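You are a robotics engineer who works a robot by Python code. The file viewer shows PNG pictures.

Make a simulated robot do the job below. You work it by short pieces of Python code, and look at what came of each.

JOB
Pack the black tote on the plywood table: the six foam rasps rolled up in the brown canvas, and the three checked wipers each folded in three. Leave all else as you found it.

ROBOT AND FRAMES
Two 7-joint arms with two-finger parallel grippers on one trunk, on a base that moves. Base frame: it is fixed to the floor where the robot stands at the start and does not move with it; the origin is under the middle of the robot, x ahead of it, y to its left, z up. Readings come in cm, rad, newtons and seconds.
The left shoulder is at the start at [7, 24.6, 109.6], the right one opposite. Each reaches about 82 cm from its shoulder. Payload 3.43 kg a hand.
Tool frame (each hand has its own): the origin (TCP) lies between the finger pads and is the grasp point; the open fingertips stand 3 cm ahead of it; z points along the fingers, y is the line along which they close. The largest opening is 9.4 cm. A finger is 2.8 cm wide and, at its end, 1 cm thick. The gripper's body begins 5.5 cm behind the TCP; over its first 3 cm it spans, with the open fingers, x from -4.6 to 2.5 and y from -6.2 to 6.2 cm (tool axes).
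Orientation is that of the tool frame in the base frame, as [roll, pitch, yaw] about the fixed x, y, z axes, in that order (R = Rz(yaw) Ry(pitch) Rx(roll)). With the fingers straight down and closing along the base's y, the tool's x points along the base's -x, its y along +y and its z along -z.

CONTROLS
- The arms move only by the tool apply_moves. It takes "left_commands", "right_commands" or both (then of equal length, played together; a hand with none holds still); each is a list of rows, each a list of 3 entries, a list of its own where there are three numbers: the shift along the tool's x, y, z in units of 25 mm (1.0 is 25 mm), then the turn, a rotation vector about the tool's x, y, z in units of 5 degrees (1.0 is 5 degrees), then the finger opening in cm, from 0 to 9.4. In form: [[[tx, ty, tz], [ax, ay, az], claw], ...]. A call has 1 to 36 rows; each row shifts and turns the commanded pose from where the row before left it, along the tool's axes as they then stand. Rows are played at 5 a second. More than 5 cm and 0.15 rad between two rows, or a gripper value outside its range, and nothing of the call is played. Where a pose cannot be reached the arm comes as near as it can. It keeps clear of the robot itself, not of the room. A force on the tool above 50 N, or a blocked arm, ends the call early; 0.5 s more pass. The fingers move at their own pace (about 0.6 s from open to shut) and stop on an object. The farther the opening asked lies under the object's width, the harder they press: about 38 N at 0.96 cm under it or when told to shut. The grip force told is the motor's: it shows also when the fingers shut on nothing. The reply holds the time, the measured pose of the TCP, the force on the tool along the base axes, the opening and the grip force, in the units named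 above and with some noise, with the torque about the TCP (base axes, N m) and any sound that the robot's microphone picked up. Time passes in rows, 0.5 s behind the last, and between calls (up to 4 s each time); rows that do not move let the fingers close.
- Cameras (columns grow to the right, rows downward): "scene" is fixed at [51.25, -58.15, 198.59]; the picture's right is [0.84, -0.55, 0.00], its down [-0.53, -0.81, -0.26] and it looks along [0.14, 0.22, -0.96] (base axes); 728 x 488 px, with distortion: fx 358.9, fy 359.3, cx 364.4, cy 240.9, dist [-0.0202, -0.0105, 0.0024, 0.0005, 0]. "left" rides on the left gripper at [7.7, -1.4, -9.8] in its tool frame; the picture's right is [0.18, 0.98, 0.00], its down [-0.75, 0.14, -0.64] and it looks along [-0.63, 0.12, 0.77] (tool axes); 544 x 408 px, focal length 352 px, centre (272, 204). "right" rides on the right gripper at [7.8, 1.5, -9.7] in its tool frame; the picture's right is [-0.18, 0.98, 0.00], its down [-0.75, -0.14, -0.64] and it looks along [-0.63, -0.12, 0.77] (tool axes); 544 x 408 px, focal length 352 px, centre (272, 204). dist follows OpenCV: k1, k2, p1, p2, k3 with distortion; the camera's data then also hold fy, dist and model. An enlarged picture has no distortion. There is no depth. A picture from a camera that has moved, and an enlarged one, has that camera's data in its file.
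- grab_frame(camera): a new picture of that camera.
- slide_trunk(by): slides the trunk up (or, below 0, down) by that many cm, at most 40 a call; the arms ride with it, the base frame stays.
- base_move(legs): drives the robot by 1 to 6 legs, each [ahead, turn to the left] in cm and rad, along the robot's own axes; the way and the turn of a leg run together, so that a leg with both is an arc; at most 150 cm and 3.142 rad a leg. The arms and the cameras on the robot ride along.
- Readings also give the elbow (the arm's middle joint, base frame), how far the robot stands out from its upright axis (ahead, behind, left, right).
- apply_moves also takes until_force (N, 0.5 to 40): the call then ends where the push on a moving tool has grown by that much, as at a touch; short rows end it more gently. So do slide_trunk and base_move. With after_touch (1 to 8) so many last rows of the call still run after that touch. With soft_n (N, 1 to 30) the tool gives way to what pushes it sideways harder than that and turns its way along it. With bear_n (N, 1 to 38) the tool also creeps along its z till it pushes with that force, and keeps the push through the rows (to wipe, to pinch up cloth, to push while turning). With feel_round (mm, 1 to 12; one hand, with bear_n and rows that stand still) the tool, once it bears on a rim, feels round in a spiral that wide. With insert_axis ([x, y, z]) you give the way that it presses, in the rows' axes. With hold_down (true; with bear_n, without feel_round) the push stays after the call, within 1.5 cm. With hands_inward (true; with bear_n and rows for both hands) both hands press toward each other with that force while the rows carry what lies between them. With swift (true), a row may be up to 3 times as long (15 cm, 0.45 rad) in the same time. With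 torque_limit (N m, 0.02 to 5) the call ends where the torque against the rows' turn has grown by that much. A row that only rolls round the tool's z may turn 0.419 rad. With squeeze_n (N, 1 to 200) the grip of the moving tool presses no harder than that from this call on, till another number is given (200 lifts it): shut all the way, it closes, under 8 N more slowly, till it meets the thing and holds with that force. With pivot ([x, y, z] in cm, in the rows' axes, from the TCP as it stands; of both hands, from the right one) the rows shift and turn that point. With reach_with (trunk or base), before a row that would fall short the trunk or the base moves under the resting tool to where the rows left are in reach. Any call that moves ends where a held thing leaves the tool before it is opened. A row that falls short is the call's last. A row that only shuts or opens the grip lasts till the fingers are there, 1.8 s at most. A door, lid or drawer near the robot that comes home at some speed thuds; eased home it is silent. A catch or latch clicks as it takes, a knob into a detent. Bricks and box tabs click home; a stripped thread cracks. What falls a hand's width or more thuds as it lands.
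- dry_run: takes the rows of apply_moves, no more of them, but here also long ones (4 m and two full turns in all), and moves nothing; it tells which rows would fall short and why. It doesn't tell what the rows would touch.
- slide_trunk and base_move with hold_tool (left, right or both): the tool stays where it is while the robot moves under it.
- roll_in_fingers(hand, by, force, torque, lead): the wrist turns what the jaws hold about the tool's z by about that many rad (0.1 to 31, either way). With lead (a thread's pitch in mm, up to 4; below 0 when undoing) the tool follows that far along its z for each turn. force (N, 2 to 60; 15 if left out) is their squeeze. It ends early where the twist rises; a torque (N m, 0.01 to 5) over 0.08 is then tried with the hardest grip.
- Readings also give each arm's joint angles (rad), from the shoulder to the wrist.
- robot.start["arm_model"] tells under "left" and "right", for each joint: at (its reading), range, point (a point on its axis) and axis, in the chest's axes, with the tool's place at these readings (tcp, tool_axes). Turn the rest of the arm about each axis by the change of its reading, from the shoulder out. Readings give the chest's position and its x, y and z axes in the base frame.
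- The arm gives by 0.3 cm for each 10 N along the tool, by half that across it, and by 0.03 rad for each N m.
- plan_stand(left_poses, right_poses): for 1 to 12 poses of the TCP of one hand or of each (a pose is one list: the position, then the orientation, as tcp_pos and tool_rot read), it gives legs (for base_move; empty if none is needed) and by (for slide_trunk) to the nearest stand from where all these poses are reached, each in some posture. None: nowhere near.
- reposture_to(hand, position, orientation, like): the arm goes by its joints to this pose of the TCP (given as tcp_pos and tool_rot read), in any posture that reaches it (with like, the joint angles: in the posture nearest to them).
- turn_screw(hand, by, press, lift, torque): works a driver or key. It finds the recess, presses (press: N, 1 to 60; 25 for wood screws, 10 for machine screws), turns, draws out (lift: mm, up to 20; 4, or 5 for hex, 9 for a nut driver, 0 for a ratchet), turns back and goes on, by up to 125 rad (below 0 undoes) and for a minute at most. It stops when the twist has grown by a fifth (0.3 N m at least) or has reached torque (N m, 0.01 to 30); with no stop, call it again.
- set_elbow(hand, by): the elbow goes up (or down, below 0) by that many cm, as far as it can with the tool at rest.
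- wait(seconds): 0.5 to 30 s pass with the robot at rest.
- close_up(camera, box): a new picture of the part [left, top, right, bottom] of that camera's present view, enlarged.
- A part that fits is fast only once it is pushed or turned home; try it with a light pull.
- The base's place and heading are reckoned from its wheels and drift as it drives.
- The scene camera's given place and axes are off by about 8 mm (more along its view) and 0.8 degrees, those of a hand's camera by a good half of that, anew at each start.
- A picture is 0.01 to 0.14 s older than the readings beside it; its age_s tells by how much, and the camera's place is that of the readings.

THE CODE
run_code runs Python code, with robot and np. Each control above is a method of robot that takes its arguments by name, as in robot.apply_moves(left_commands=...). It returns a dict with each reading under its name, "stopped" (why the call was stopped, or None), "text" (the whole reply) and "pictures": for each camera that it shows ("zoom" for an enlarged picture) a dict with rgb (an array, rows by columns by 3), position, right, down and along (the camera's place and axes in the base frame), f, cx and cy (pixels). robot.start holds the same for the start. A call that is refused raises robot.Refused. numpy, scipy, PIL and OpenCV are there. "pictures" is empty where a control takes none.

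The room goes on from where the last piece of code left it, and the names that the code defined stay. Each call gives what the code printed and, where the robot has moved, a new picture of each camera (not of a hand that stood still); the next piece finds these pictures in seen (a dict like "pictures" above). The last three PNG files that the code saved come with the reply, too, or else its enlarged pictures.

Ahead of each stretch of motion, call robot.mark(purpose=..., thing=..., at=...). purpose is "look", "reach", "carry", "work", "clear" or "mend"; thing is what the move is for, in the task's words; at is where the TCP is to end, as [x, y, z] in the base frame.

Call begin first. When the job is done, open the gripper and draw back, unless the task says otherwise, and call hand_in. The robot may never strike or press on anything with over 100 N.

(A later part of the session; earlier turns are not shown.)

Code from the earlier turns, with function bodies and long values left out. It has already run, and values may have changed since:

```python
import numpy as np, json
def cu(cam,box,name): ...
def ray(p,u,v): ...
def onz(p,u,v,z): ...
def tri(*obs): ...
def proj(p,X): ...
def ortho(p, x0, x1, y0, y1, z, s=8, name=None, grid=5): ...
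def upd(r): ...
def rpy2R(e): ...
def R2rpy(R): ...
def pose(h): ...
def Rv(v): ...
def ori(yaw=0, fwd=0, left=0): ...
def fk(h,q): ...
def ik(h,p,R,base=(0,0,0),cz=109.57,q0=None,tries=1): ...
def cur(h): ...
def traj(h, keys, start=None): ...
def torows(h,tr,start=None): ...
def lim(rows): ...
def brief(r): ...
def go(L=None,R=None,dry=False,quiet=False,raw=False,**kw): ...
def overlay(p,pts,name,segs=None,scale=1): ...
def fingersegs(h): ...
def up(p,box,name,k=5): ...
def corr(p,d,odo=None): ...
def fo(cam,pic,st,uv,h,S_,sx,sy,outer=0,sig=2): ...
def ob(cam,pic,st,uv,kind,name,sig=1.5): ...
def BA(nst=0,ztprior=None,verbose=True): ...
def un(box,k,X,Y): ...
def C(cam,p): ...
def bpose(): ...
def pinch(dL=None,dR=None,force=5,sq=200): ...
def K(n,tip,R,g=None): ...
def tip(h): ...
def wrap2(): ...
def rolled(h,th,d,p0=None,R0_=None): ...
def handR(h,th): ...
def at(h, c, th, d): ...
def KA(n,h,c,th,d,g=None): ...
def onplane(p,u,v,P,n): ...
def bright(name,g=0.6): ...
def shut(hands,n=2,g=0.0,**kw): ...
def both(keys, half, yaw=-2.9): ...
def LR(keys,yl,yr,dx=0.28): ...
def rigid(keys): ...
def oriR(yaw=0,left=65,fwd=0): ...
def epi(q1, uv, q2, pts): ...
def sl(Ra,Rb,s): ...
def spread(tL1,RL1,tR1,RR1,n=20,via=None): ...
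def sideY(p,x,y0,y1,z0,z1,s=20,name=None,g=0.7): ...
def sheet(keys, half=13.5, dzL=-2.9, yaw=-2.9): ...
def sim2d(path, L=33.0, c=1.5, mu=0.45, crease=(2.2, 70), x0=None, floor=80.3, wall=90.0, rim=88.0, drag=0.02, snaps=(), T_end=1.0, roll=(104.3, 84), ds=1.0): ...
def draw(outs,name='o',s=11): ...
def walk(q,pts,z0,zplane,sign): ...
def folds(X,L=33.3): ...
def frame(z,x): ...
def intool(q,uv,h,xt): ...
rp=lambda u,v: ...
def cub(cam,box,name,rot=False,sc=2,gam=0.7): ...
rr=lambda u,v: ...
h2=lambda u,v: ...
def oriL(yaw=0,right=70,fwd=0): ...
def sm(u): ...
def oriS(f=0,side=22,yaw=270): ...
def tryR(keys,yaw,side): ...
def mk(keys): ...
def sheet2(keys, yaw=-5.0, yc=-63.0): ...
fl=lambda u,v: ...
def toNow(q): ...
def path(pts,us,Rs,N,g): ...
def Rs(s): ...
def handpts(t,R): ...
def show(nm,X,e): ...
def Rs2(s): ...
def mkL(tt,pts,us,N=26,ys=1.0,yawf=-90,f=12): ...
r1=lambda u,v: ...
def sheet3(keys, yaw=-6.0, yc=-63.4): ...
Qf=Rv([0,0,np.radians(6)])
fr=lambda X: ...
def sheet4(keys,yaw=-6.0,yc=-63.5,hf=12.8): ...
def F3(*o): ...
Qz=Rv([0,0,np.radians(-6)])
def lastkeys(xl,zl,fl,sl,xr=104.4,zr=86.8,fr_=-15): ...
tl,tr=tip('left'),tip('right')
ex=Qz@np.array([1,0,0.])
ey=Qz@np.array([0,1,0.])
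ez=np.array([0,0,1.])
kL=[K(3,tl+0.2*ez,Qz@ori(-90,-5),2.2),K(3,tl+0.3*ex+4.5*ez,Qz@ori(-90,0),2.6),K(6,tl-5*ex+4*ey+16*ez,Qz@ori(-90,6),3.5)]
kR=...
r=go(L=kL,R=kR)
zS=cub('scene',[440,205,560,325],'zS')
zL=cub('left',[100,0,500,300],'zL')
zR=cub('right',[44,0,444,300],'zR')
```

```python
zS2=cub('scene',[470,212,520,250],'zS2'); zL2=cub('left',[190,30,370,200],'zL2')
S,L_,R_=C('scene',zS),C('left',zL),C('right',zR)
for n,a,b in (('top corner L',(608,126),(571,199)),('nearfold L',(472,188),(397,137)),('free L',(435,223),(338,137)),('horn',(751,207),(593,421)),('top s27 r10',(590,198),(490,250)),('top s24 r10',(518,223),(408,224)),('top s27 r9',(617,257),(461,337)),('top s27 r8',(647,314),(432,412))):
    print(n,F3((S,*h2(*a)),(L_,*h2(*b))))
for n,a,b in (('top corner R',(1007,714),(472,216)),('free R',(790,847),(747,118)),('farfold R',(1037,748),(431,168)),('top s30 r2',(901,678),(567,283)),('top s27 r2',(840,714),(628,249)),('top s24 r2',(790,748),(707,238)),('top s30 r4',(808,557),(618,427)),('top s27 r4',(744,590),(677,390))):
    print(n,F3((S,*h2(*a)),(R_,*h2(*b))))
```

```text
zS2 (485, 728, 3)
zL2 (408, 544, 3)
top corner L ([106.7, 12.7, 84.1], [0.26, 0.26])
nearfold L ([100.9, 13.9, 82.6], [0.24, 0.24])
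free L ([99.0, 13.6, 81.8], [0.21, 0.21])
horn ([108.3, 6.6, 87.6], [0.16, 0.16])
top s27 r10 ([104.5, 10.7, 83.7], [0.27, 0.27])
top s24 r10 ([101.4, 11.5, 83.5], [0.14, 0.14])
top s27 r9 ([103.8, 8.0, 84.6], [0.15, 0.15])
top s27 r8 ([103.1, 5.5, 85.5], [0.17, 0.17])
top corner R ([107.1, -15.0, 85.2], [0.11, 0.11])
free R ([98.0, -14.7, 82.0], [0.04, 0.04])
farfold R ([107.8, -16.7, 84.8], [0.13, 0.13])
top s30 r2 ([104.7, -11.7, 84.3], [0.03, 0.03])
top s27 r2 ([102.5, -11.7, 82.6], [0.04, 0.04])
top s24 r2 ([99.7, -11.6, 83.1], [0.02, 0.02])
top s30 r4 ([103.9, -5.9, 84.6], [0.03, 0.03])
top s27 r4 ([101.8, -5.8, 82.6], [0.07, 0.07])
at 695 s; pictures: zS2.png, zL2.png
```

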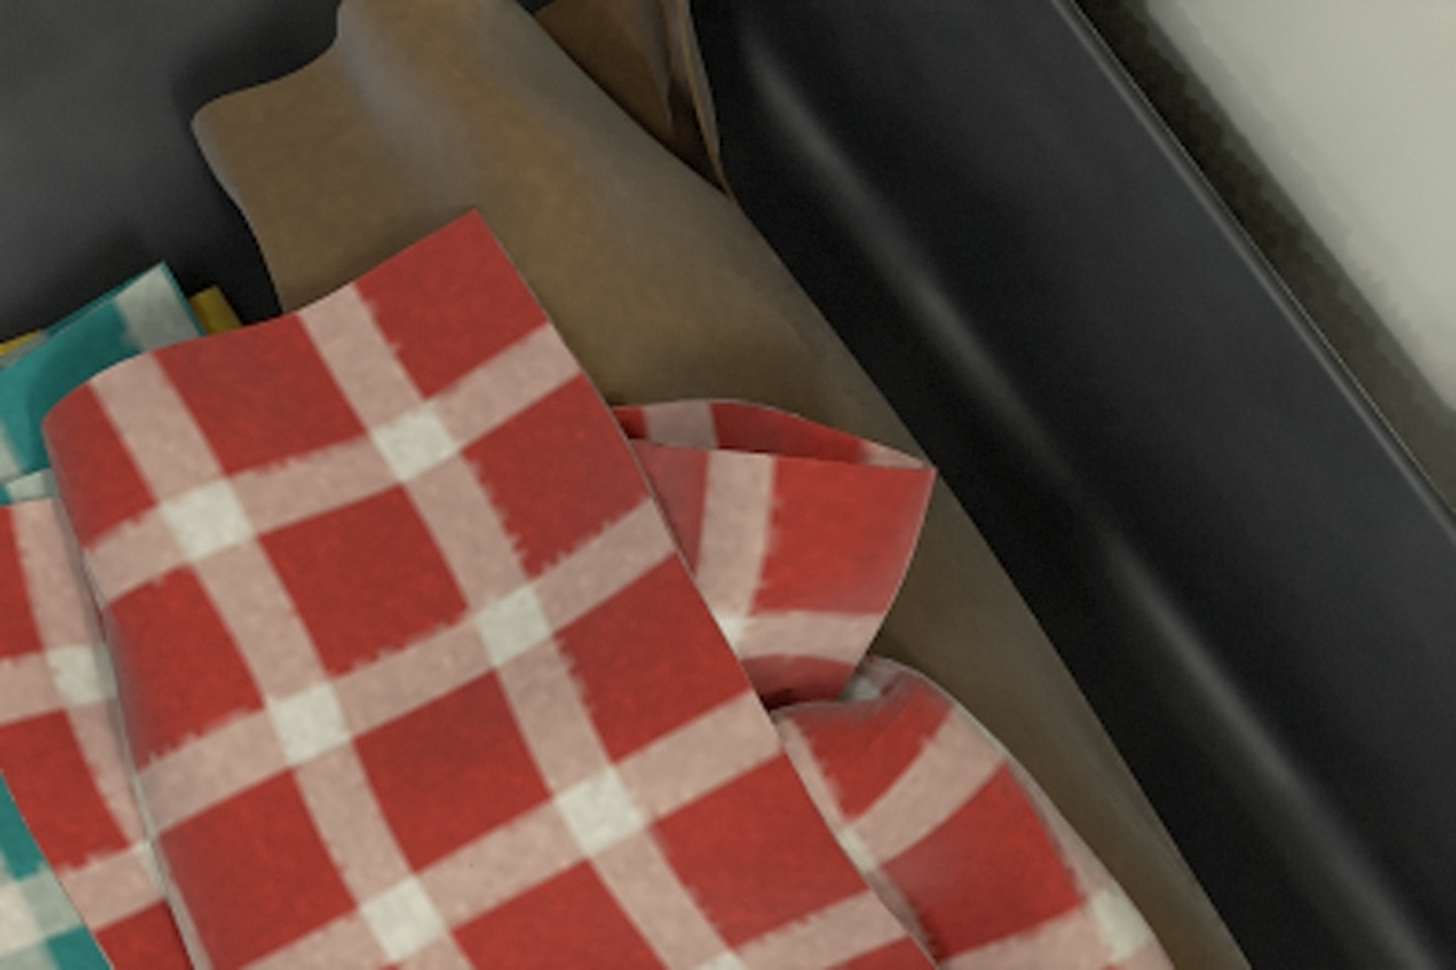

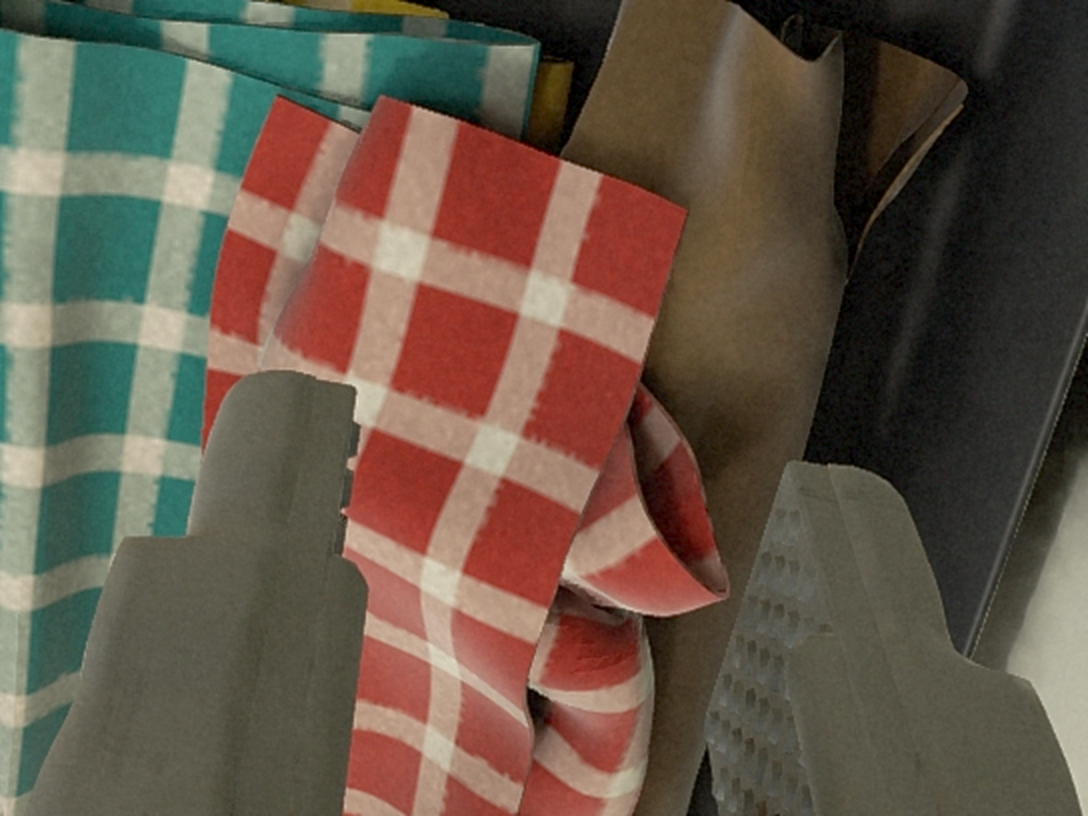

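```python
S2,L2=C('scene',zS2),C('left',zL2)
for n,a,b in (('apex',(936,468),(728,597)),('2nd edge s16 far',(775,457),(657,538)),('2nd edge s16 near',(710,450),(640,500)),('2nd s16 r10',(722,630),(572,572)),('1st edge s10 far',(712,403),(680,436)),('1st edge s10 near',(642,405),(660,408)),('crease r10',(896,613),(655,616)),('crease r10b',(868,660),(625,612)),('top edge r9',(665,525),(585,490)),('top edge r8',(768,720),(540,622)),('lobe',(985,730),(645,690)),('top corner',(475,210),(686,208))):
    print(n,F3((S2,*h2(*a)),(L2,*h2(*b))))
print(Qf)
print(r['text'][:1500])
```

```text
apex ([108.3, 6.6, 87.6], [0.16, 0.16])
2nd edge s16 far ([106.6, 7.9, 87.6], [0.16, 0.16])
2nd edge s16 near ([106.2, 8.4, 87.1], [0.12, 0.12])
2nd s16 r10 ([105.4, 6.5, 86.5], [0.08, 0.08])
1st edge s10 far ([107.2, 9.0, 85.7], [0.21, 0.21])
1st edge s10 near ([106.6, 9.4, 85.3], [0.11, 0.11])
crease r10 ([107.4, 5.4, 86.5], [0.16, 0.16])
crease r10b ([106.9, 5.2, 86.0], [0.19, 0.19])
top edge r9 ([105.5, 8.0, 86.2], [0.23, 0.23])
top edge r8 ([105.1, 5.3, 86.6], [0.2, 0.2])
lobe ([107.6, 3.6, 86.5], [0.12, 0.12])
top corner ([106.5, 12.8, 84.3], [0.21, 0.21])
[[ 0.99 -0.1   0.  ]
 [ 0.1   0.99  0.  ]
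 [ 0.    0.    1.  ]]
time: 694.6
left_tcp_pos: [102.1, -47.0, 105.16]
left_tool_rot: [3.028, 0.0, 1.466]
left_ft_force: [-0.1, -0.4, 0.8]
left_wrist_torque: [0.03, -0.01, 0.01]
left_gripper_width: 3.48
left_gripper_force: 0.0
left_joint angles: [1.744, 0.365, 1.735, 1.26, -0.799, -2.189, 0.021]
left_elbow: [78.6, -22.4, 115.1]
right_tcp_pos: [97.81, -81.45, 106.01]
right_tool_rot: [-3.07, -0.002, -1.674]
right_ft_force: [0.4, 0.0, -0.3]
right_wrist_torque: [0.01, 0.07, -0.02]
right_gripper_width: 3.48
right_gripper_force: 0.1
right_joint angles: [2.124, 0.834, 1.241, 1.531, -0.606, -1.991, -0.185]
right_elbow: [68.0, -98.5, 120.3]
left joints allow a turn about the tool's z of: [3.316, -4.014]
right joints allow a turn about the tool's z of: [4.363, -3.491]
trunk travel left (down, up): [-67.8, 16.2]
robot x, y, heading: [43.95, -53.74, -0.025]
stands out: [63.0, 27.0, 40.0, 52.0]
chest position: [43.31, -53.74, 109.83]
chest axes: [[0.9997, -0.0244, -0.0004], [0.0244, 0.9997, 0.0], [0.0004, 0.0, 1.0]]
at 695 s; pictures: none, as the robot has not moved
```

```python
def W(x,y,z): return np.array([x+0.1051*y,y/0.9945-63.4,z])
def UV(u,v,z): return W(0.95*u-0.31*v+0.0,0.31*u+0.95*v,z)
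nn=0.95**2+0.31**2
def UV(u,v,z): return W((0.95*u-0.31*v)/nn,(0.31*u+0.95*v)/nn,z)
def RH(yaw,side,fwd=0): return Rv([0,0,np.radians(-6+yaw)])@ori(-90,fwd,-side)
Rp=RH(18,11,2); print(np.round(Rp,2))
print(fr(UV(104.93,-27.3,87.6)))
pre=UV(104.35,-27.2,86.3)-4.5*Rp[:,2]
kA=[K(8,pre,Rp,2.8)]
kB=[K(4,UV(104.35,-27.2,86.3),Rp)]
kC=[K(1,UV(103.95,-27.2,86.3),Rp,1.9),K(1,UV(103.6,-27.2,86.3),Rp,1.0),K(2,UV(103.35,-27.2,86.3),Rp,0.0)]
kD=[K(8,W(108.4,10.3,85.9),RH(44,11,2))]
go(L=kA+kB+kC+kD,dry=True)
print(fr(pre),fr(UV(103.35,-27.2,86.3)))
```

```text
[[-0.2   0.98  0.07]
 [ 0.96  0.21 -0.18]
 [-0.19  0.03 -0.98]]
[108.3   6.6  87.6]
{'left_commands': array([2.35, 0.06])} 24 every row is in reach
[107.3   7.3  90.7] [106.8   6.2  86.3]
at 695 s; pictures: scene
```

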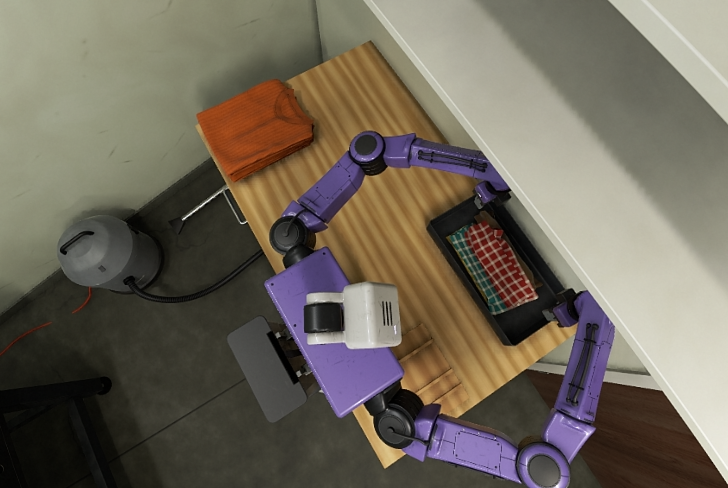

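```python
robot.mark(purpose='mend',thing="red checked wiper's pleated corner",at=list(np.round(UV(104.35,-27.2,86.3)-3*Rp[:,2],1)))
pre=UV(104.35,-27.2,86.3)-3.0*Rp[:,2]
r=go(L=[K(8,pre,Rp,2.8)])
zS2=cub('scene',[470,205,530,255],'zS2'); zL2=cub('left',[150,40,400,230],'zL2')
print(fr(tip('left')))
```

```text
t 696.8 stopped: None
  left [107.71, -55.84, 92.06] [3.096, 0.19, 1.78] F [-0.3, -0.7, 0.5] w 2.78 0.1 q [1.517, 0.044, 1.731, 0.789, -1.108, -1.759, -0.054]
  right [97.81, -81.46, 106.03] [-3.07, -0.002, -1.674] F [0.2, 0.0, -0.4] w 3.48 0.1 q [2.105, 0.838, 1.271, 1.527, -0.607, -2.011, -0.171]
  ["left joints allow a turn about the tool's z of: [2.967, -3.142]"]
zS2 (485, 728, 3)
zL2 (408, 544, 3)
[107.2   7.   89.1]
at 697 s; pictures: scene, left, zS2.png, zL2.png
```

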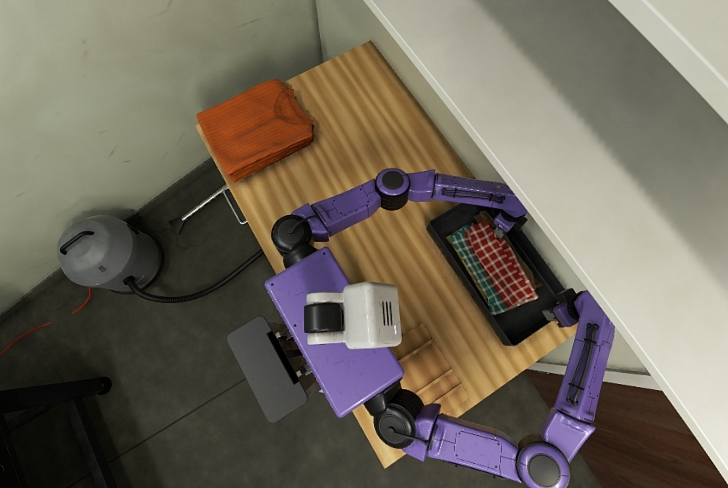

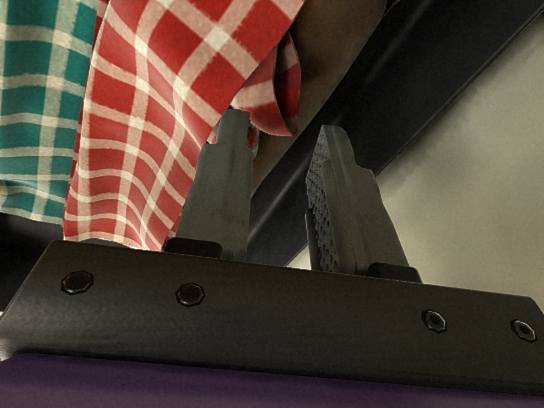

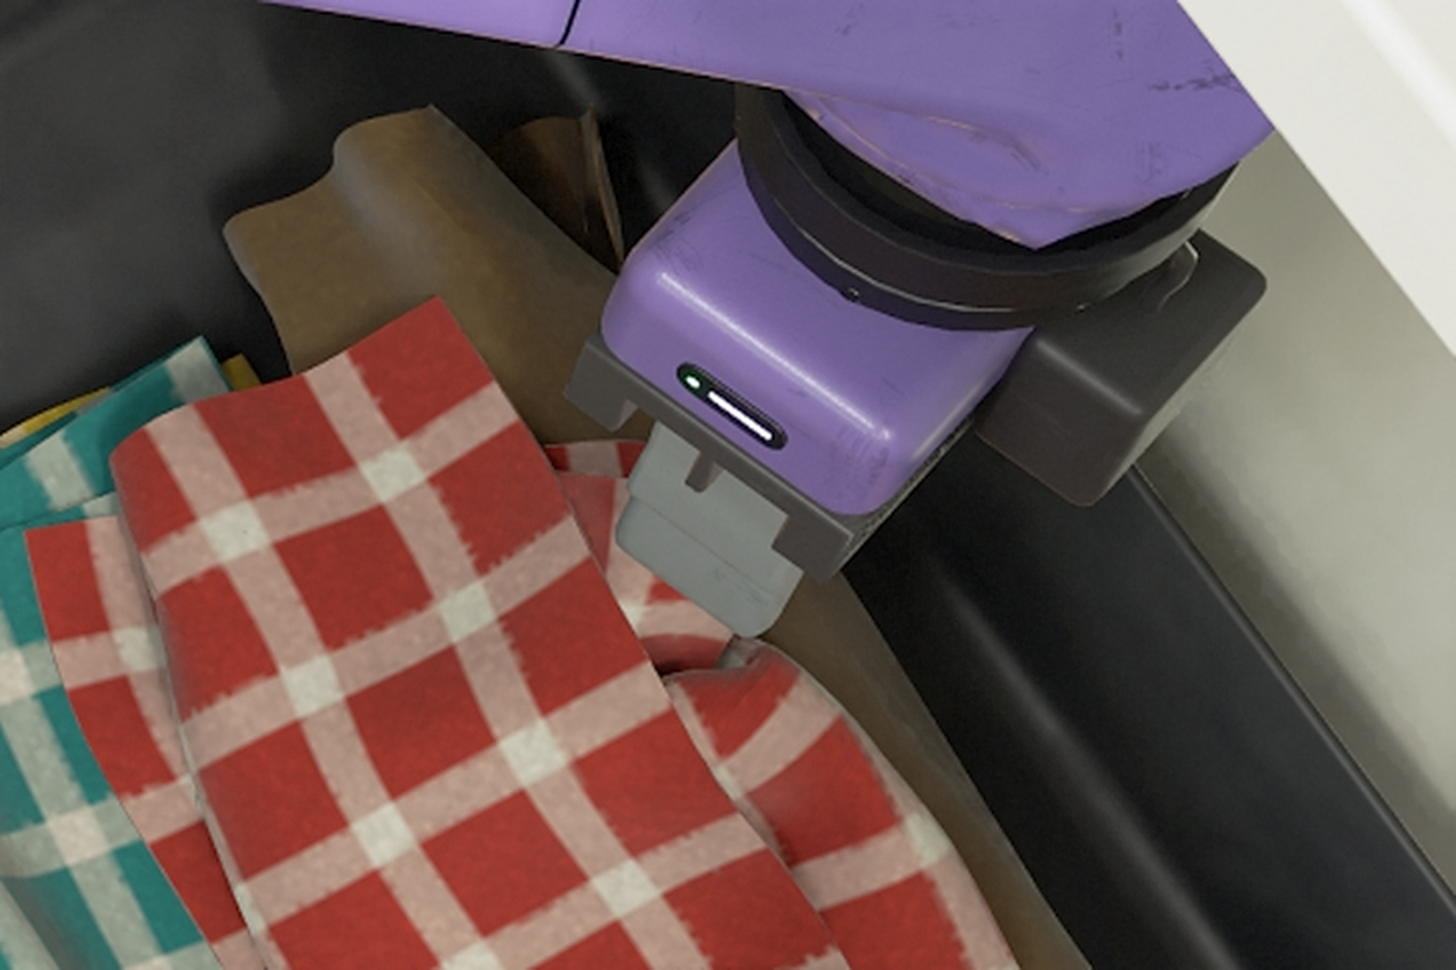

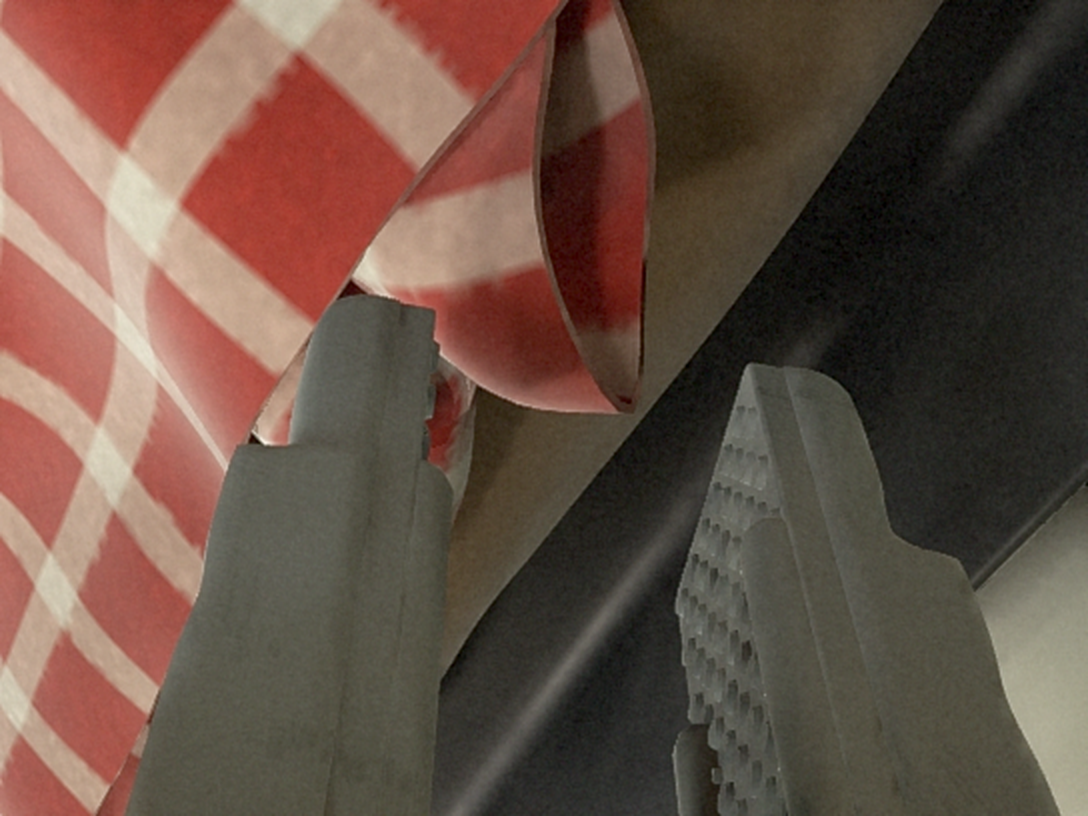

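```python
L3=C('left',zL2); p,Rm=pose('left')
for n,a,b,c in (('apex',(936,468),(728,597),(630,410)),('2nd s16 far',(775,457),(657,538),(546,262)),('2nd s16 near',(710,450),(640,500),(535,172)),('1st s10 far',(712,403),(680,436),(645,98)),('top r9 far',(675,548),(573,510),(420,170)),('top r8 far',(780,750),(535,642),(280,376))):
    X,e=tri((S2,*h2(*a)),(L2,*h2(*b)),(L3,*h2(*c))); print(n,fr(X),e,np.round(Rm.T@(X-tip('left')),2))
```

```text
apex [108.3   6.6  87.5] [0.24, 0.09, 0.15] [-0.26  0.88  1.71]
2nd s16 far [106.6   7.9  87.5] [0.23, 0.1, 0.15] [ 1.3  -0.39  1.42]
2nd s16 near [106.2   8.5  87. ] [0.21, 0.07, 0.18] [ 2.   -0.64  1.79]
1st s10 far [107.1   9.   85.6] [0.27, 0.16, 0.12] [2.57 0.41 3.06]
top r9 far [105.3   7.7  86.4] [0.3, 0.2, 0.1] [ 1.63 -1.8   2.42]
top r8 far [105.    4.9  86.6] [0.21, 0.1, 0.11] [-1.06 -2.99  2.63]
at 697 s; pictures: none, as the robot has not moved
```

```python
tg=tip('left')+Rm@np.array([-0.4,-0.05,3.05])
r=go(L=[K(4,tg,Rp)])
zL2=cub('left',[150,40,400,230],'zL2')
L4=C('left',zL2); print(fr(tip('left')))
```

```text
t 698.1 stopped: None
  left [107.82, -56.89, 89.06] [3.094, 0.19, 1.778] F [-0.6, -0.2, 0.7] w 2.78 0.1 q [1.482, 0.0, 1.696, 0.73, -1.141, -1.684, -0.105]
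  right [97.81, -81.47, 106.02] [-3.07, -0.002, -1.674] F [0.1, -0.2, -0.4] w 3.48 0.1 q [2.105, 0.838, 1.271, 1.527, -0.607, -2.011, -0.171]
  ["left joints allow a turn about the tool's z of: [2.793, -3.142]"]
zL2 (408, 544, 3)
[107.5   6.   86.1]
at 698 s; pictures: scene, left, zL2.png
```

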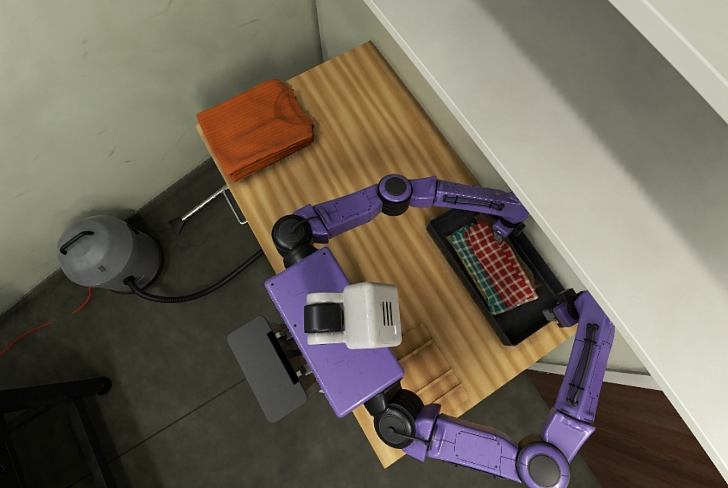

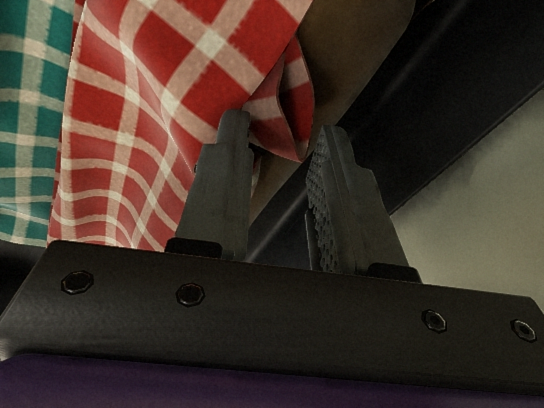

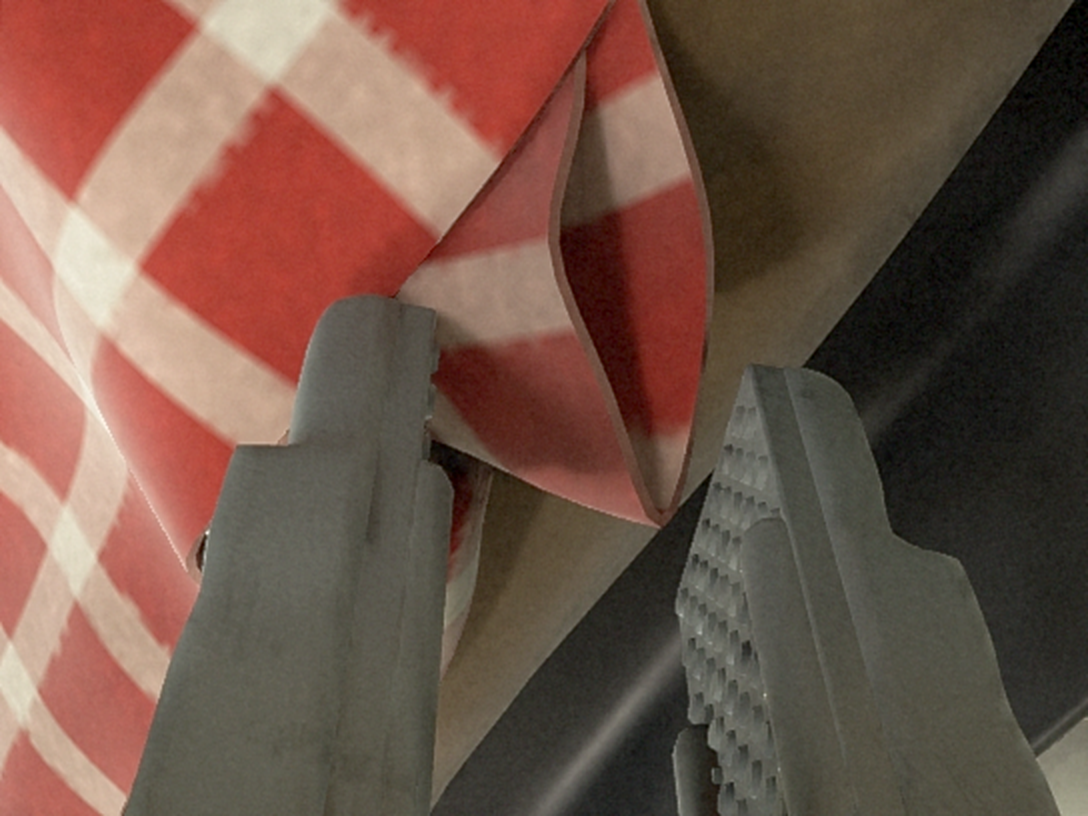

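```python
p,Rm=pose('left'); t0=tip('left')
def tl_(P,u,v,xs):
    o,d=ray(P,u,v); o=Rm.T@(o-t0); d=Rm.T@d
    return [np.round(o+d*(x-o[0])/d[0],2).tolist() for x in xs]
print('apex',tl_(L4,*h2(662,526),(-0.3,0.15,0.5,0.9)))
print('2nd s16 far',tl_(L4,*h2(573,328),(1.4,1.7,2.0)))
print('far tip +x',tl_(L4,*h2(748,366),(1.0,1.4)),'far tip -x',tl_(L4,*h2(678,600),(-1.4,-1.0)))
print('near tip +x',tl_(L4,*h2(434,310),(1.0,1.4)))
```

```text
apex [[-0.3, 1.03, -0.25], [0.15, 0.87, -0.97], [0.5, 0.75, -1.53], [0.9, 0.61, -2.17]]
2nd s16 far [[1.4, -0.21, 0.17], [1.7, -0.29, -0.46], [2.0, -0.36, -1.09]]
far tip +x [[1.0, 1.66, 0.87], [1.4, 1.46, 0.04]] far tip -x [[-1.4, 1.51, 0.11], [-1.0, 1.36, -0.46]]
near tip +x [[1.0, -1.49, 0.87], [1.4, -1.51, 0.04]]
at 698 s; pictures: none, as the robot has not moved
```

```python
t1=tg
kC=[K(1,t1+Rp@np.array([0.1,-0.35,0.15]),Rp,1.9),K(1,t1+Rp@np.array([0.2,-0.7,0.25]),Rp,0.0),K(2,t1+Rp@np.array([0.2,-0.85,0.25]),Rp,0.0)]
r=go(L=kC)
zS2=cub('scene',[470,205,530,255],'zS2'); zL2=cub('left',[150,10,400,200],'zL2'); print(fr(tip('left')))
```

```text
t 699.4 stopped: None
  left [106.97, -56.87, 88.72] [3.094, 0.19, 1.778] F [0.1, -0.7, 0.8] w 0.23 37.7 q [1.457, 0.038, 1.724, 0.817, -1.176, -1.698, -0.054]
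  right [97.81, -81.47, 106.02] [-3.07, -0.002, -1.674] F [0.2, -0.2, -0.3] w 3.48 0.1 q [2.105, 0.836, 1.271, 1.527, -0.607, -2.012, -0.171]
  ["left joints allow a turn about the tool's z of: [2.967, -3.142]"]
zS2 (485, 728, 3)
zL2 (408, 544, 3)
[106.6   6.   85.8]
at 699 s; pictures: scene, left, zS2.png, zL2.png
```

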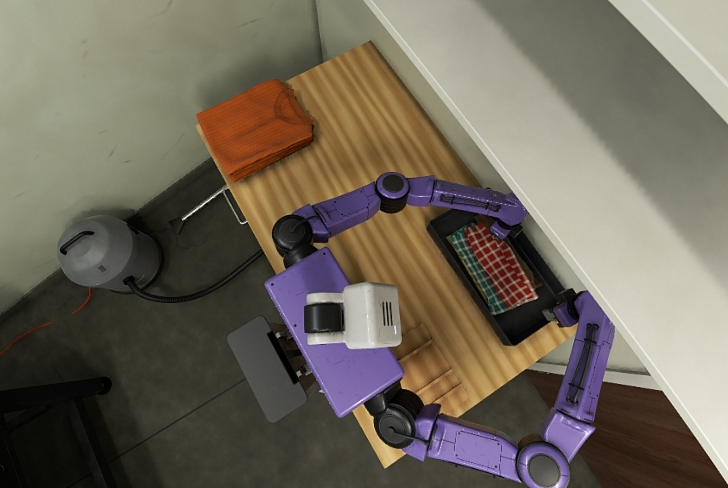

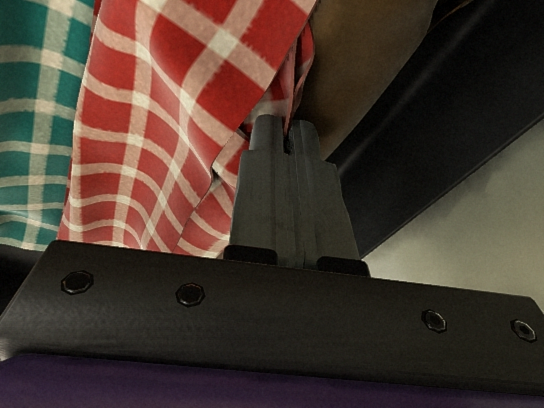

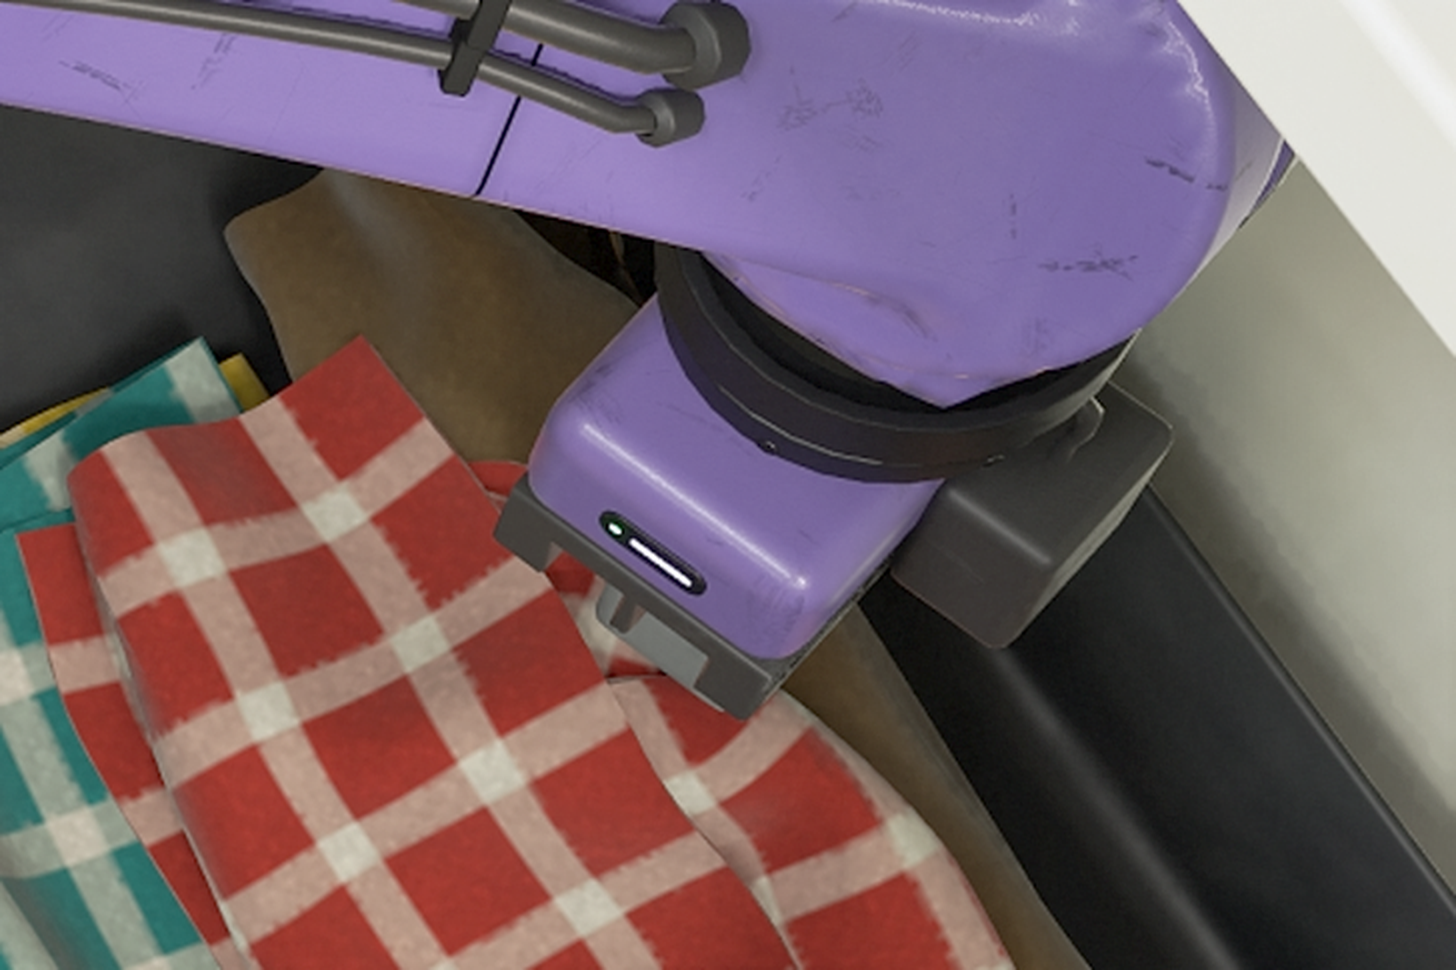

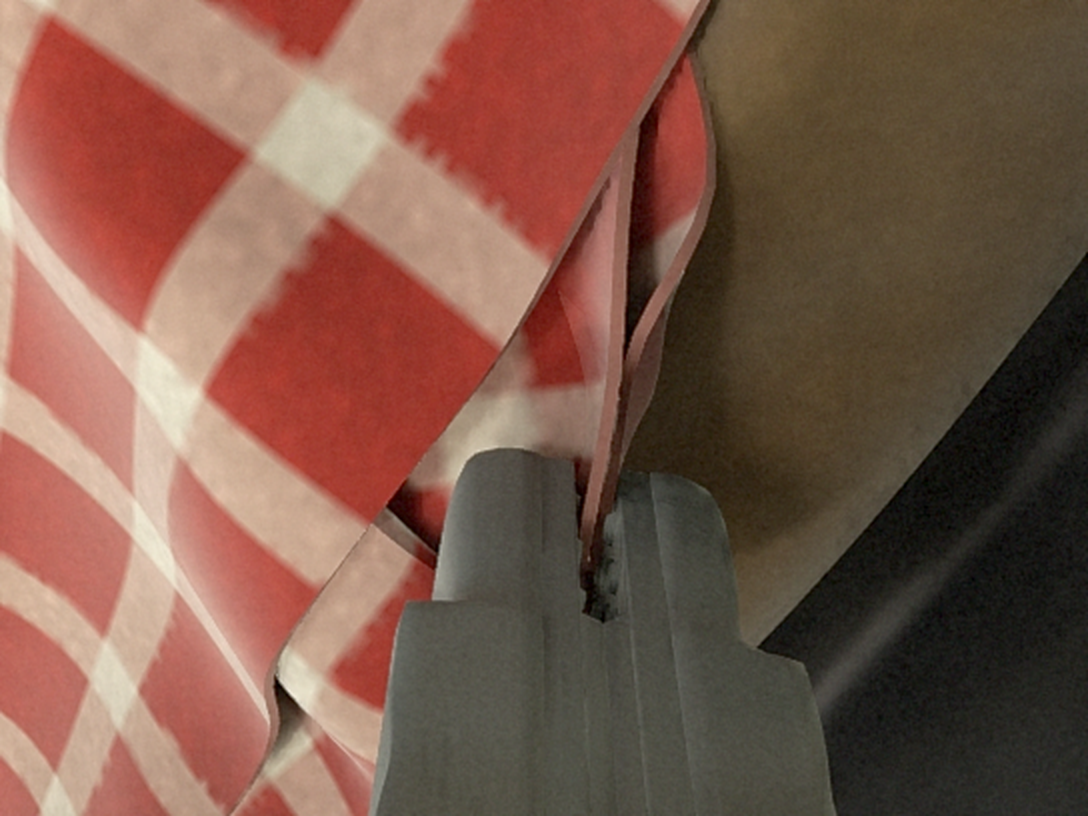

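```python
robot.mark(purpose='mend',thing="red checked wiper's pleated corner",at=list(np.round(W(108.6,10.0,88.9),1)))
kD=[K(4,W(108.1,7.7,86.2),RH(30,11,2)),K(4,W(108.7,9.9,86.0),RH(42,11,2))]
go(L=kD,dry=True)
r=go(L=kD)
zS=cub('scene',[440,205,560,325],'zS'); zL2=cub('left',[60,0,460,300],'zL2'); zR=cub('right',[44,0,444,300],'zR'); print(fr(tip('left')))
```

```text
{'left_commands': array([0.69, 0.05])} 8 every row is in reach
t 701.3 stopped: None
  left [109.11, -53.12, 88.87] [3.098, 0.199, 2.192] F [-0.3, -1.0, 0.5] w 0.23 38.3 q [1.477, 0.108, 1.684, 0.846, -1.216, -1.655, 0.309]
  right [97.81, -81.45, 106.02] [-3.07, -0.002, -1.674] F [0.3, -0.1, -0.4] w 3.48 0.0 q [2.103, 0.838, 1.271, 1.529, -0.609, -2.009, -0.173]
  ["left joints allow a turn about the tool's z of: [3.316, -2.793]"]
zS (485, 728, 3)
zL2 (408, 544, 3)
zR (408, 544, 3)
[108.5   9.8  85.9]
at 701 s; pictures: scene, left, zS.png, zL2.png, zR.png
```

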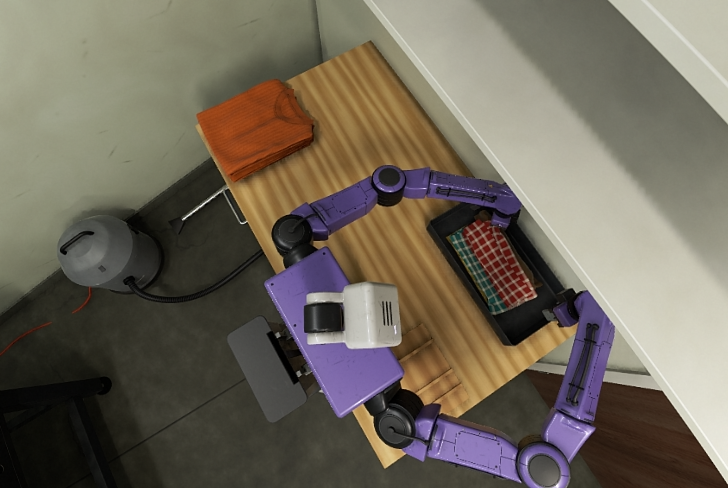

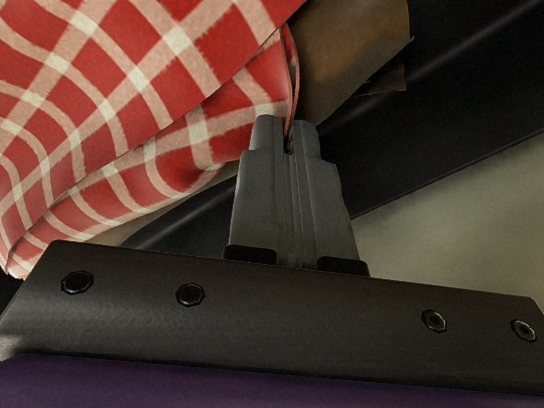

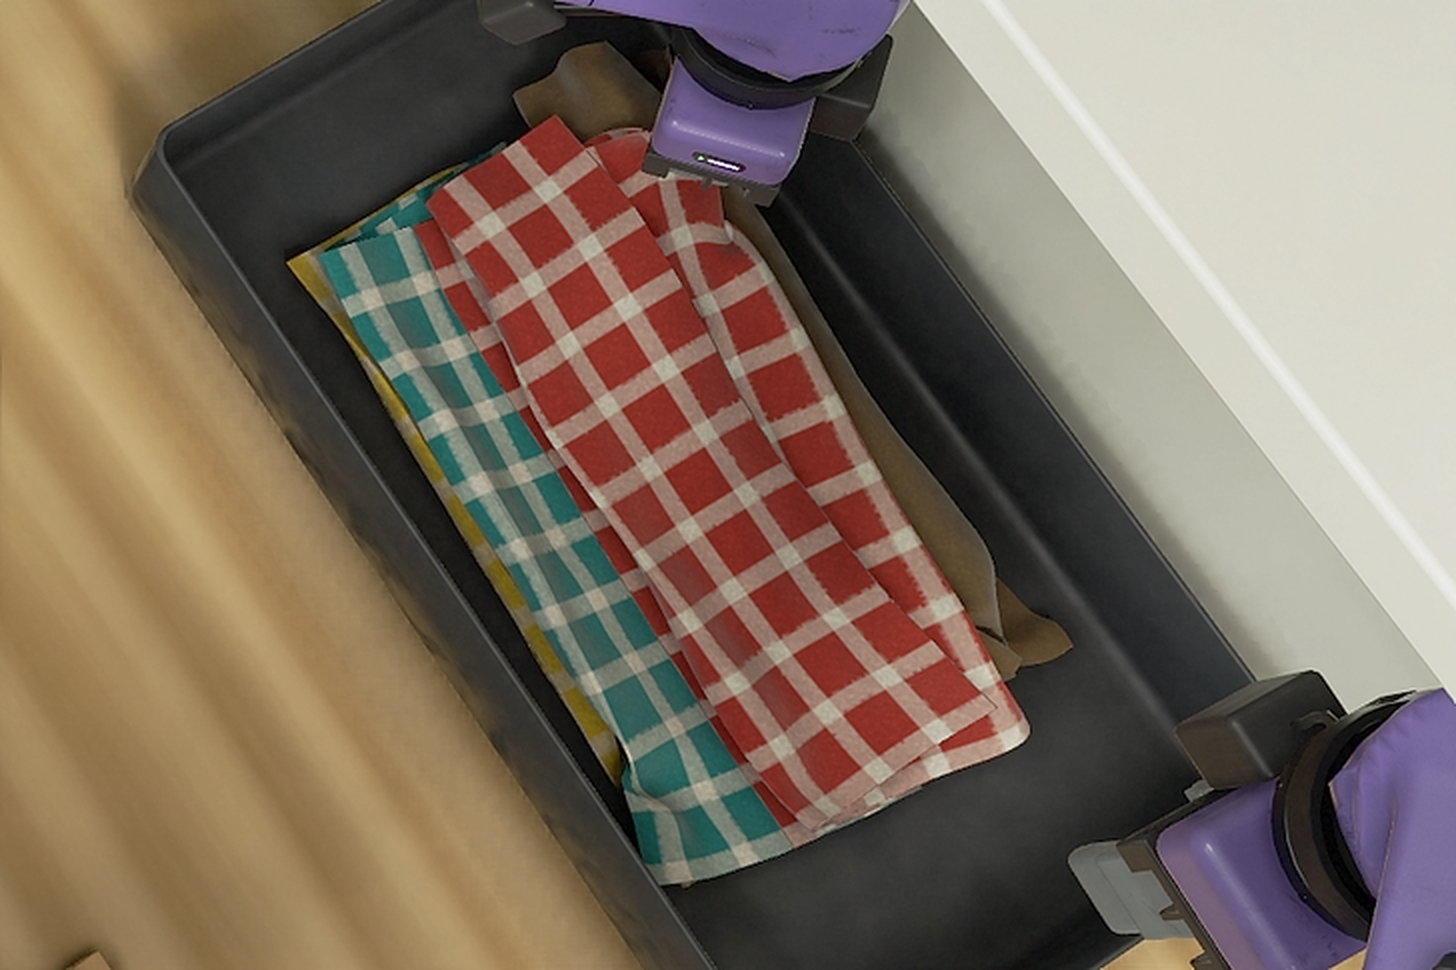

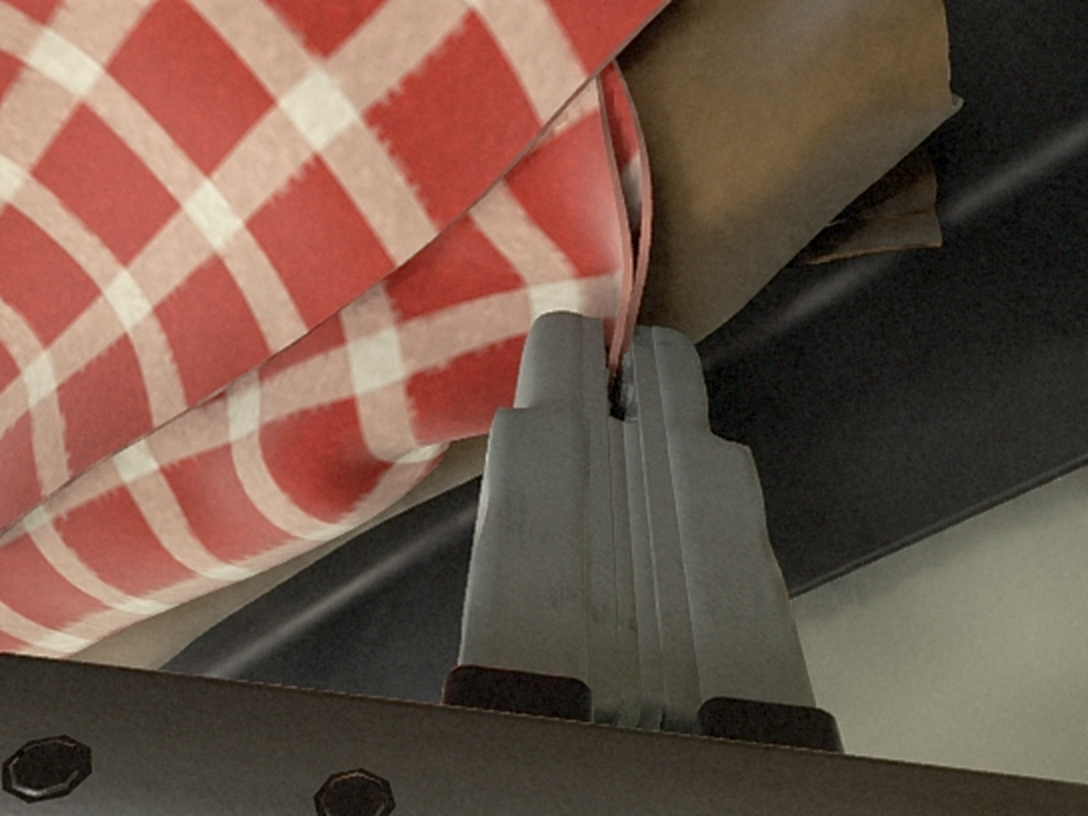

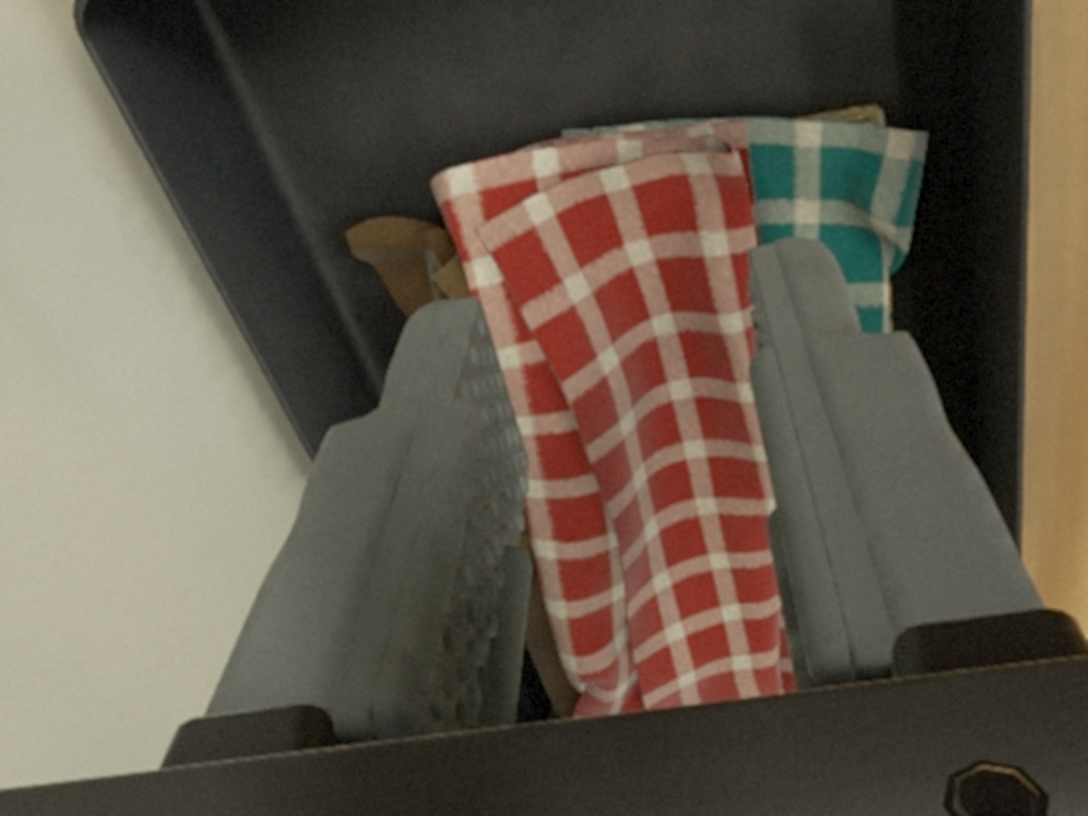

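```python
S,L_,R_=C('scene',zS),C('left',zL2),C('right',zR)
for n,a,b in (('top edge r10',(592,160),(565,100)),('top edge r9',(636,219),(411,256)),('top edge r8',(679,279),(287,350)),('top s30 r9',(588,249),(317,107)),('top s30 r8',(627,308),(213,215)),('2nd s16 r10',(672,182),(557,295)),('2nd s16 r9',(683,237),(375,360)),('2nd s16 r8',(708,305),(245,415)),('kink',(731,232),(445,450))):
    print(n,F3((S,*h2(*a)),(L_,*h2(*b))))
for z in (83.5,84.5,85.5): print('top corner',fr(onz(S,*h2(557,115),z)))
print('nearfold L',fr(onz(S,*h2(428,203),82.7)),'free L',fr(onz(S,*h2(416,226),81.8)))
for u,v in((735,232),(768,272),(806,337),(842,403),(877,473),(920,537),(960,603),(1030,738)): print('far fold',fr(onz(S,*h2(u,v),85.2)))
for u,v,z in((713,342,85.6),(743,405,85.6),(783,465,85.3),(830,525,85),(884,588,85),(938,648,85),(995,706,85.2)): print('top edge',fr(onz(S,*h2(u,v),z)))
for u,v in((462,257),(493,320),(520,385),(550,450),(592,508),(632,565),(670,628),(715,700),(805,828)): print('near fold',fr(onz(S,*h2(u,v),82.7)))
```

```text
top edge r10 ([105.5, 11.9, 83.7], [0.18, 0.18])
top edge r9 ([105.6, 8.8, 84.3], [0.05, 0.05])
top edge r8 ([105.7, 5.9, 84.3], [0.12, 0.12])
top s30 r9 ([103.6, 9.0, 83.2], [0.15, 0.15])
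top s30 r8 ([103.8, 6.1, 82.8], [0.14, 0.14])
2nd s16 r10 ([108.3, 9.3, 83.1], [0.14, 0.14])
2nd s16 r9 ([106.5, 7.2, 84.8], [0.16, 0.16])
2nd s16 r8 ([106.1, 4.4, 84.6], [0.1, 0.1])
kink ([108.8, 6.2, 84.6], [0.0, 0.0])
top corner [105.6  14.2  83.5]
top corner [105.1  14.1  84.5]
top corner [104.6  14.1  85.5]
nearfold L [99.  14.2 82.7] free L [98.4 13.8 81.8]
far fold [108.6   6.1  85.2]
far fold [108.8   4.1  85.2]
far fold [108.7   1.1  85.2]
far fold [108.5  -1.8  85.2]
far fold [108.1  -4.8  85.2]
far fold [108.2  -7.7  85.2]
far fold [108.1 -10.6  85.2]
far fold [107.5 -16.2  85.2]
top edge [105.    3.   85.6]
top edge [104.6   0.3  85.6]
top edge [104.8  -2.5  85.3]
top edge [105.3  -5.4  85. ]
top edge [105.8  -8.5  85. ]
top edge [106.4 -11.5  85. ]
top edge [107.  -14.5  85.2]
near fold [99.  11.6 82.7]
near fold [98.7  8.7 82.7]
near fold [98.2  6.  82.7]
near fold [97.9  3.1 82.7]
near fold [98.1  0.3 82.7]
near fold [98.3 -2.4 82.7]
near fold [98.2 -5.3 82.7]
near fold [98.3 -8.5 82.7]
near fold [ 98.7 -14.4  82.7]
at 701 s; pictures: none, as the robot has not moved
```

```python
Rq=RH(42,11,2); t0=W(108.7,9.9,86.0); yt=Rq[:,1]; zt=Rq[:,2]
print(np.round(yt,2),fr(tip('left')))
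kL=[K(3,t0+0.8*yt+[0,0,0.2],Rq,2.2),K(3,t0+1.3*yt-4.5*zt,Rq,3.0),K(11,[88,-36,108],ori(-75,10),7.0)]
tr=tip('right'); pr,Rr=cur('right')
kR=[K(4,pr+3*Rr[:,2],Rr,3.5),K(13,[84,-86,109],ori(80,10),7.0)]
go(L=kL,R=kR,dry=True)
```

```text
[0.8  0.59 0.03] [108.5   9.8  85.9]
{'left_commands': array([3.92, 0.04]), 'right_commands': array([1.8 , 0.01])} 17 every row is in reach
at 701 s; pictures: scene
```

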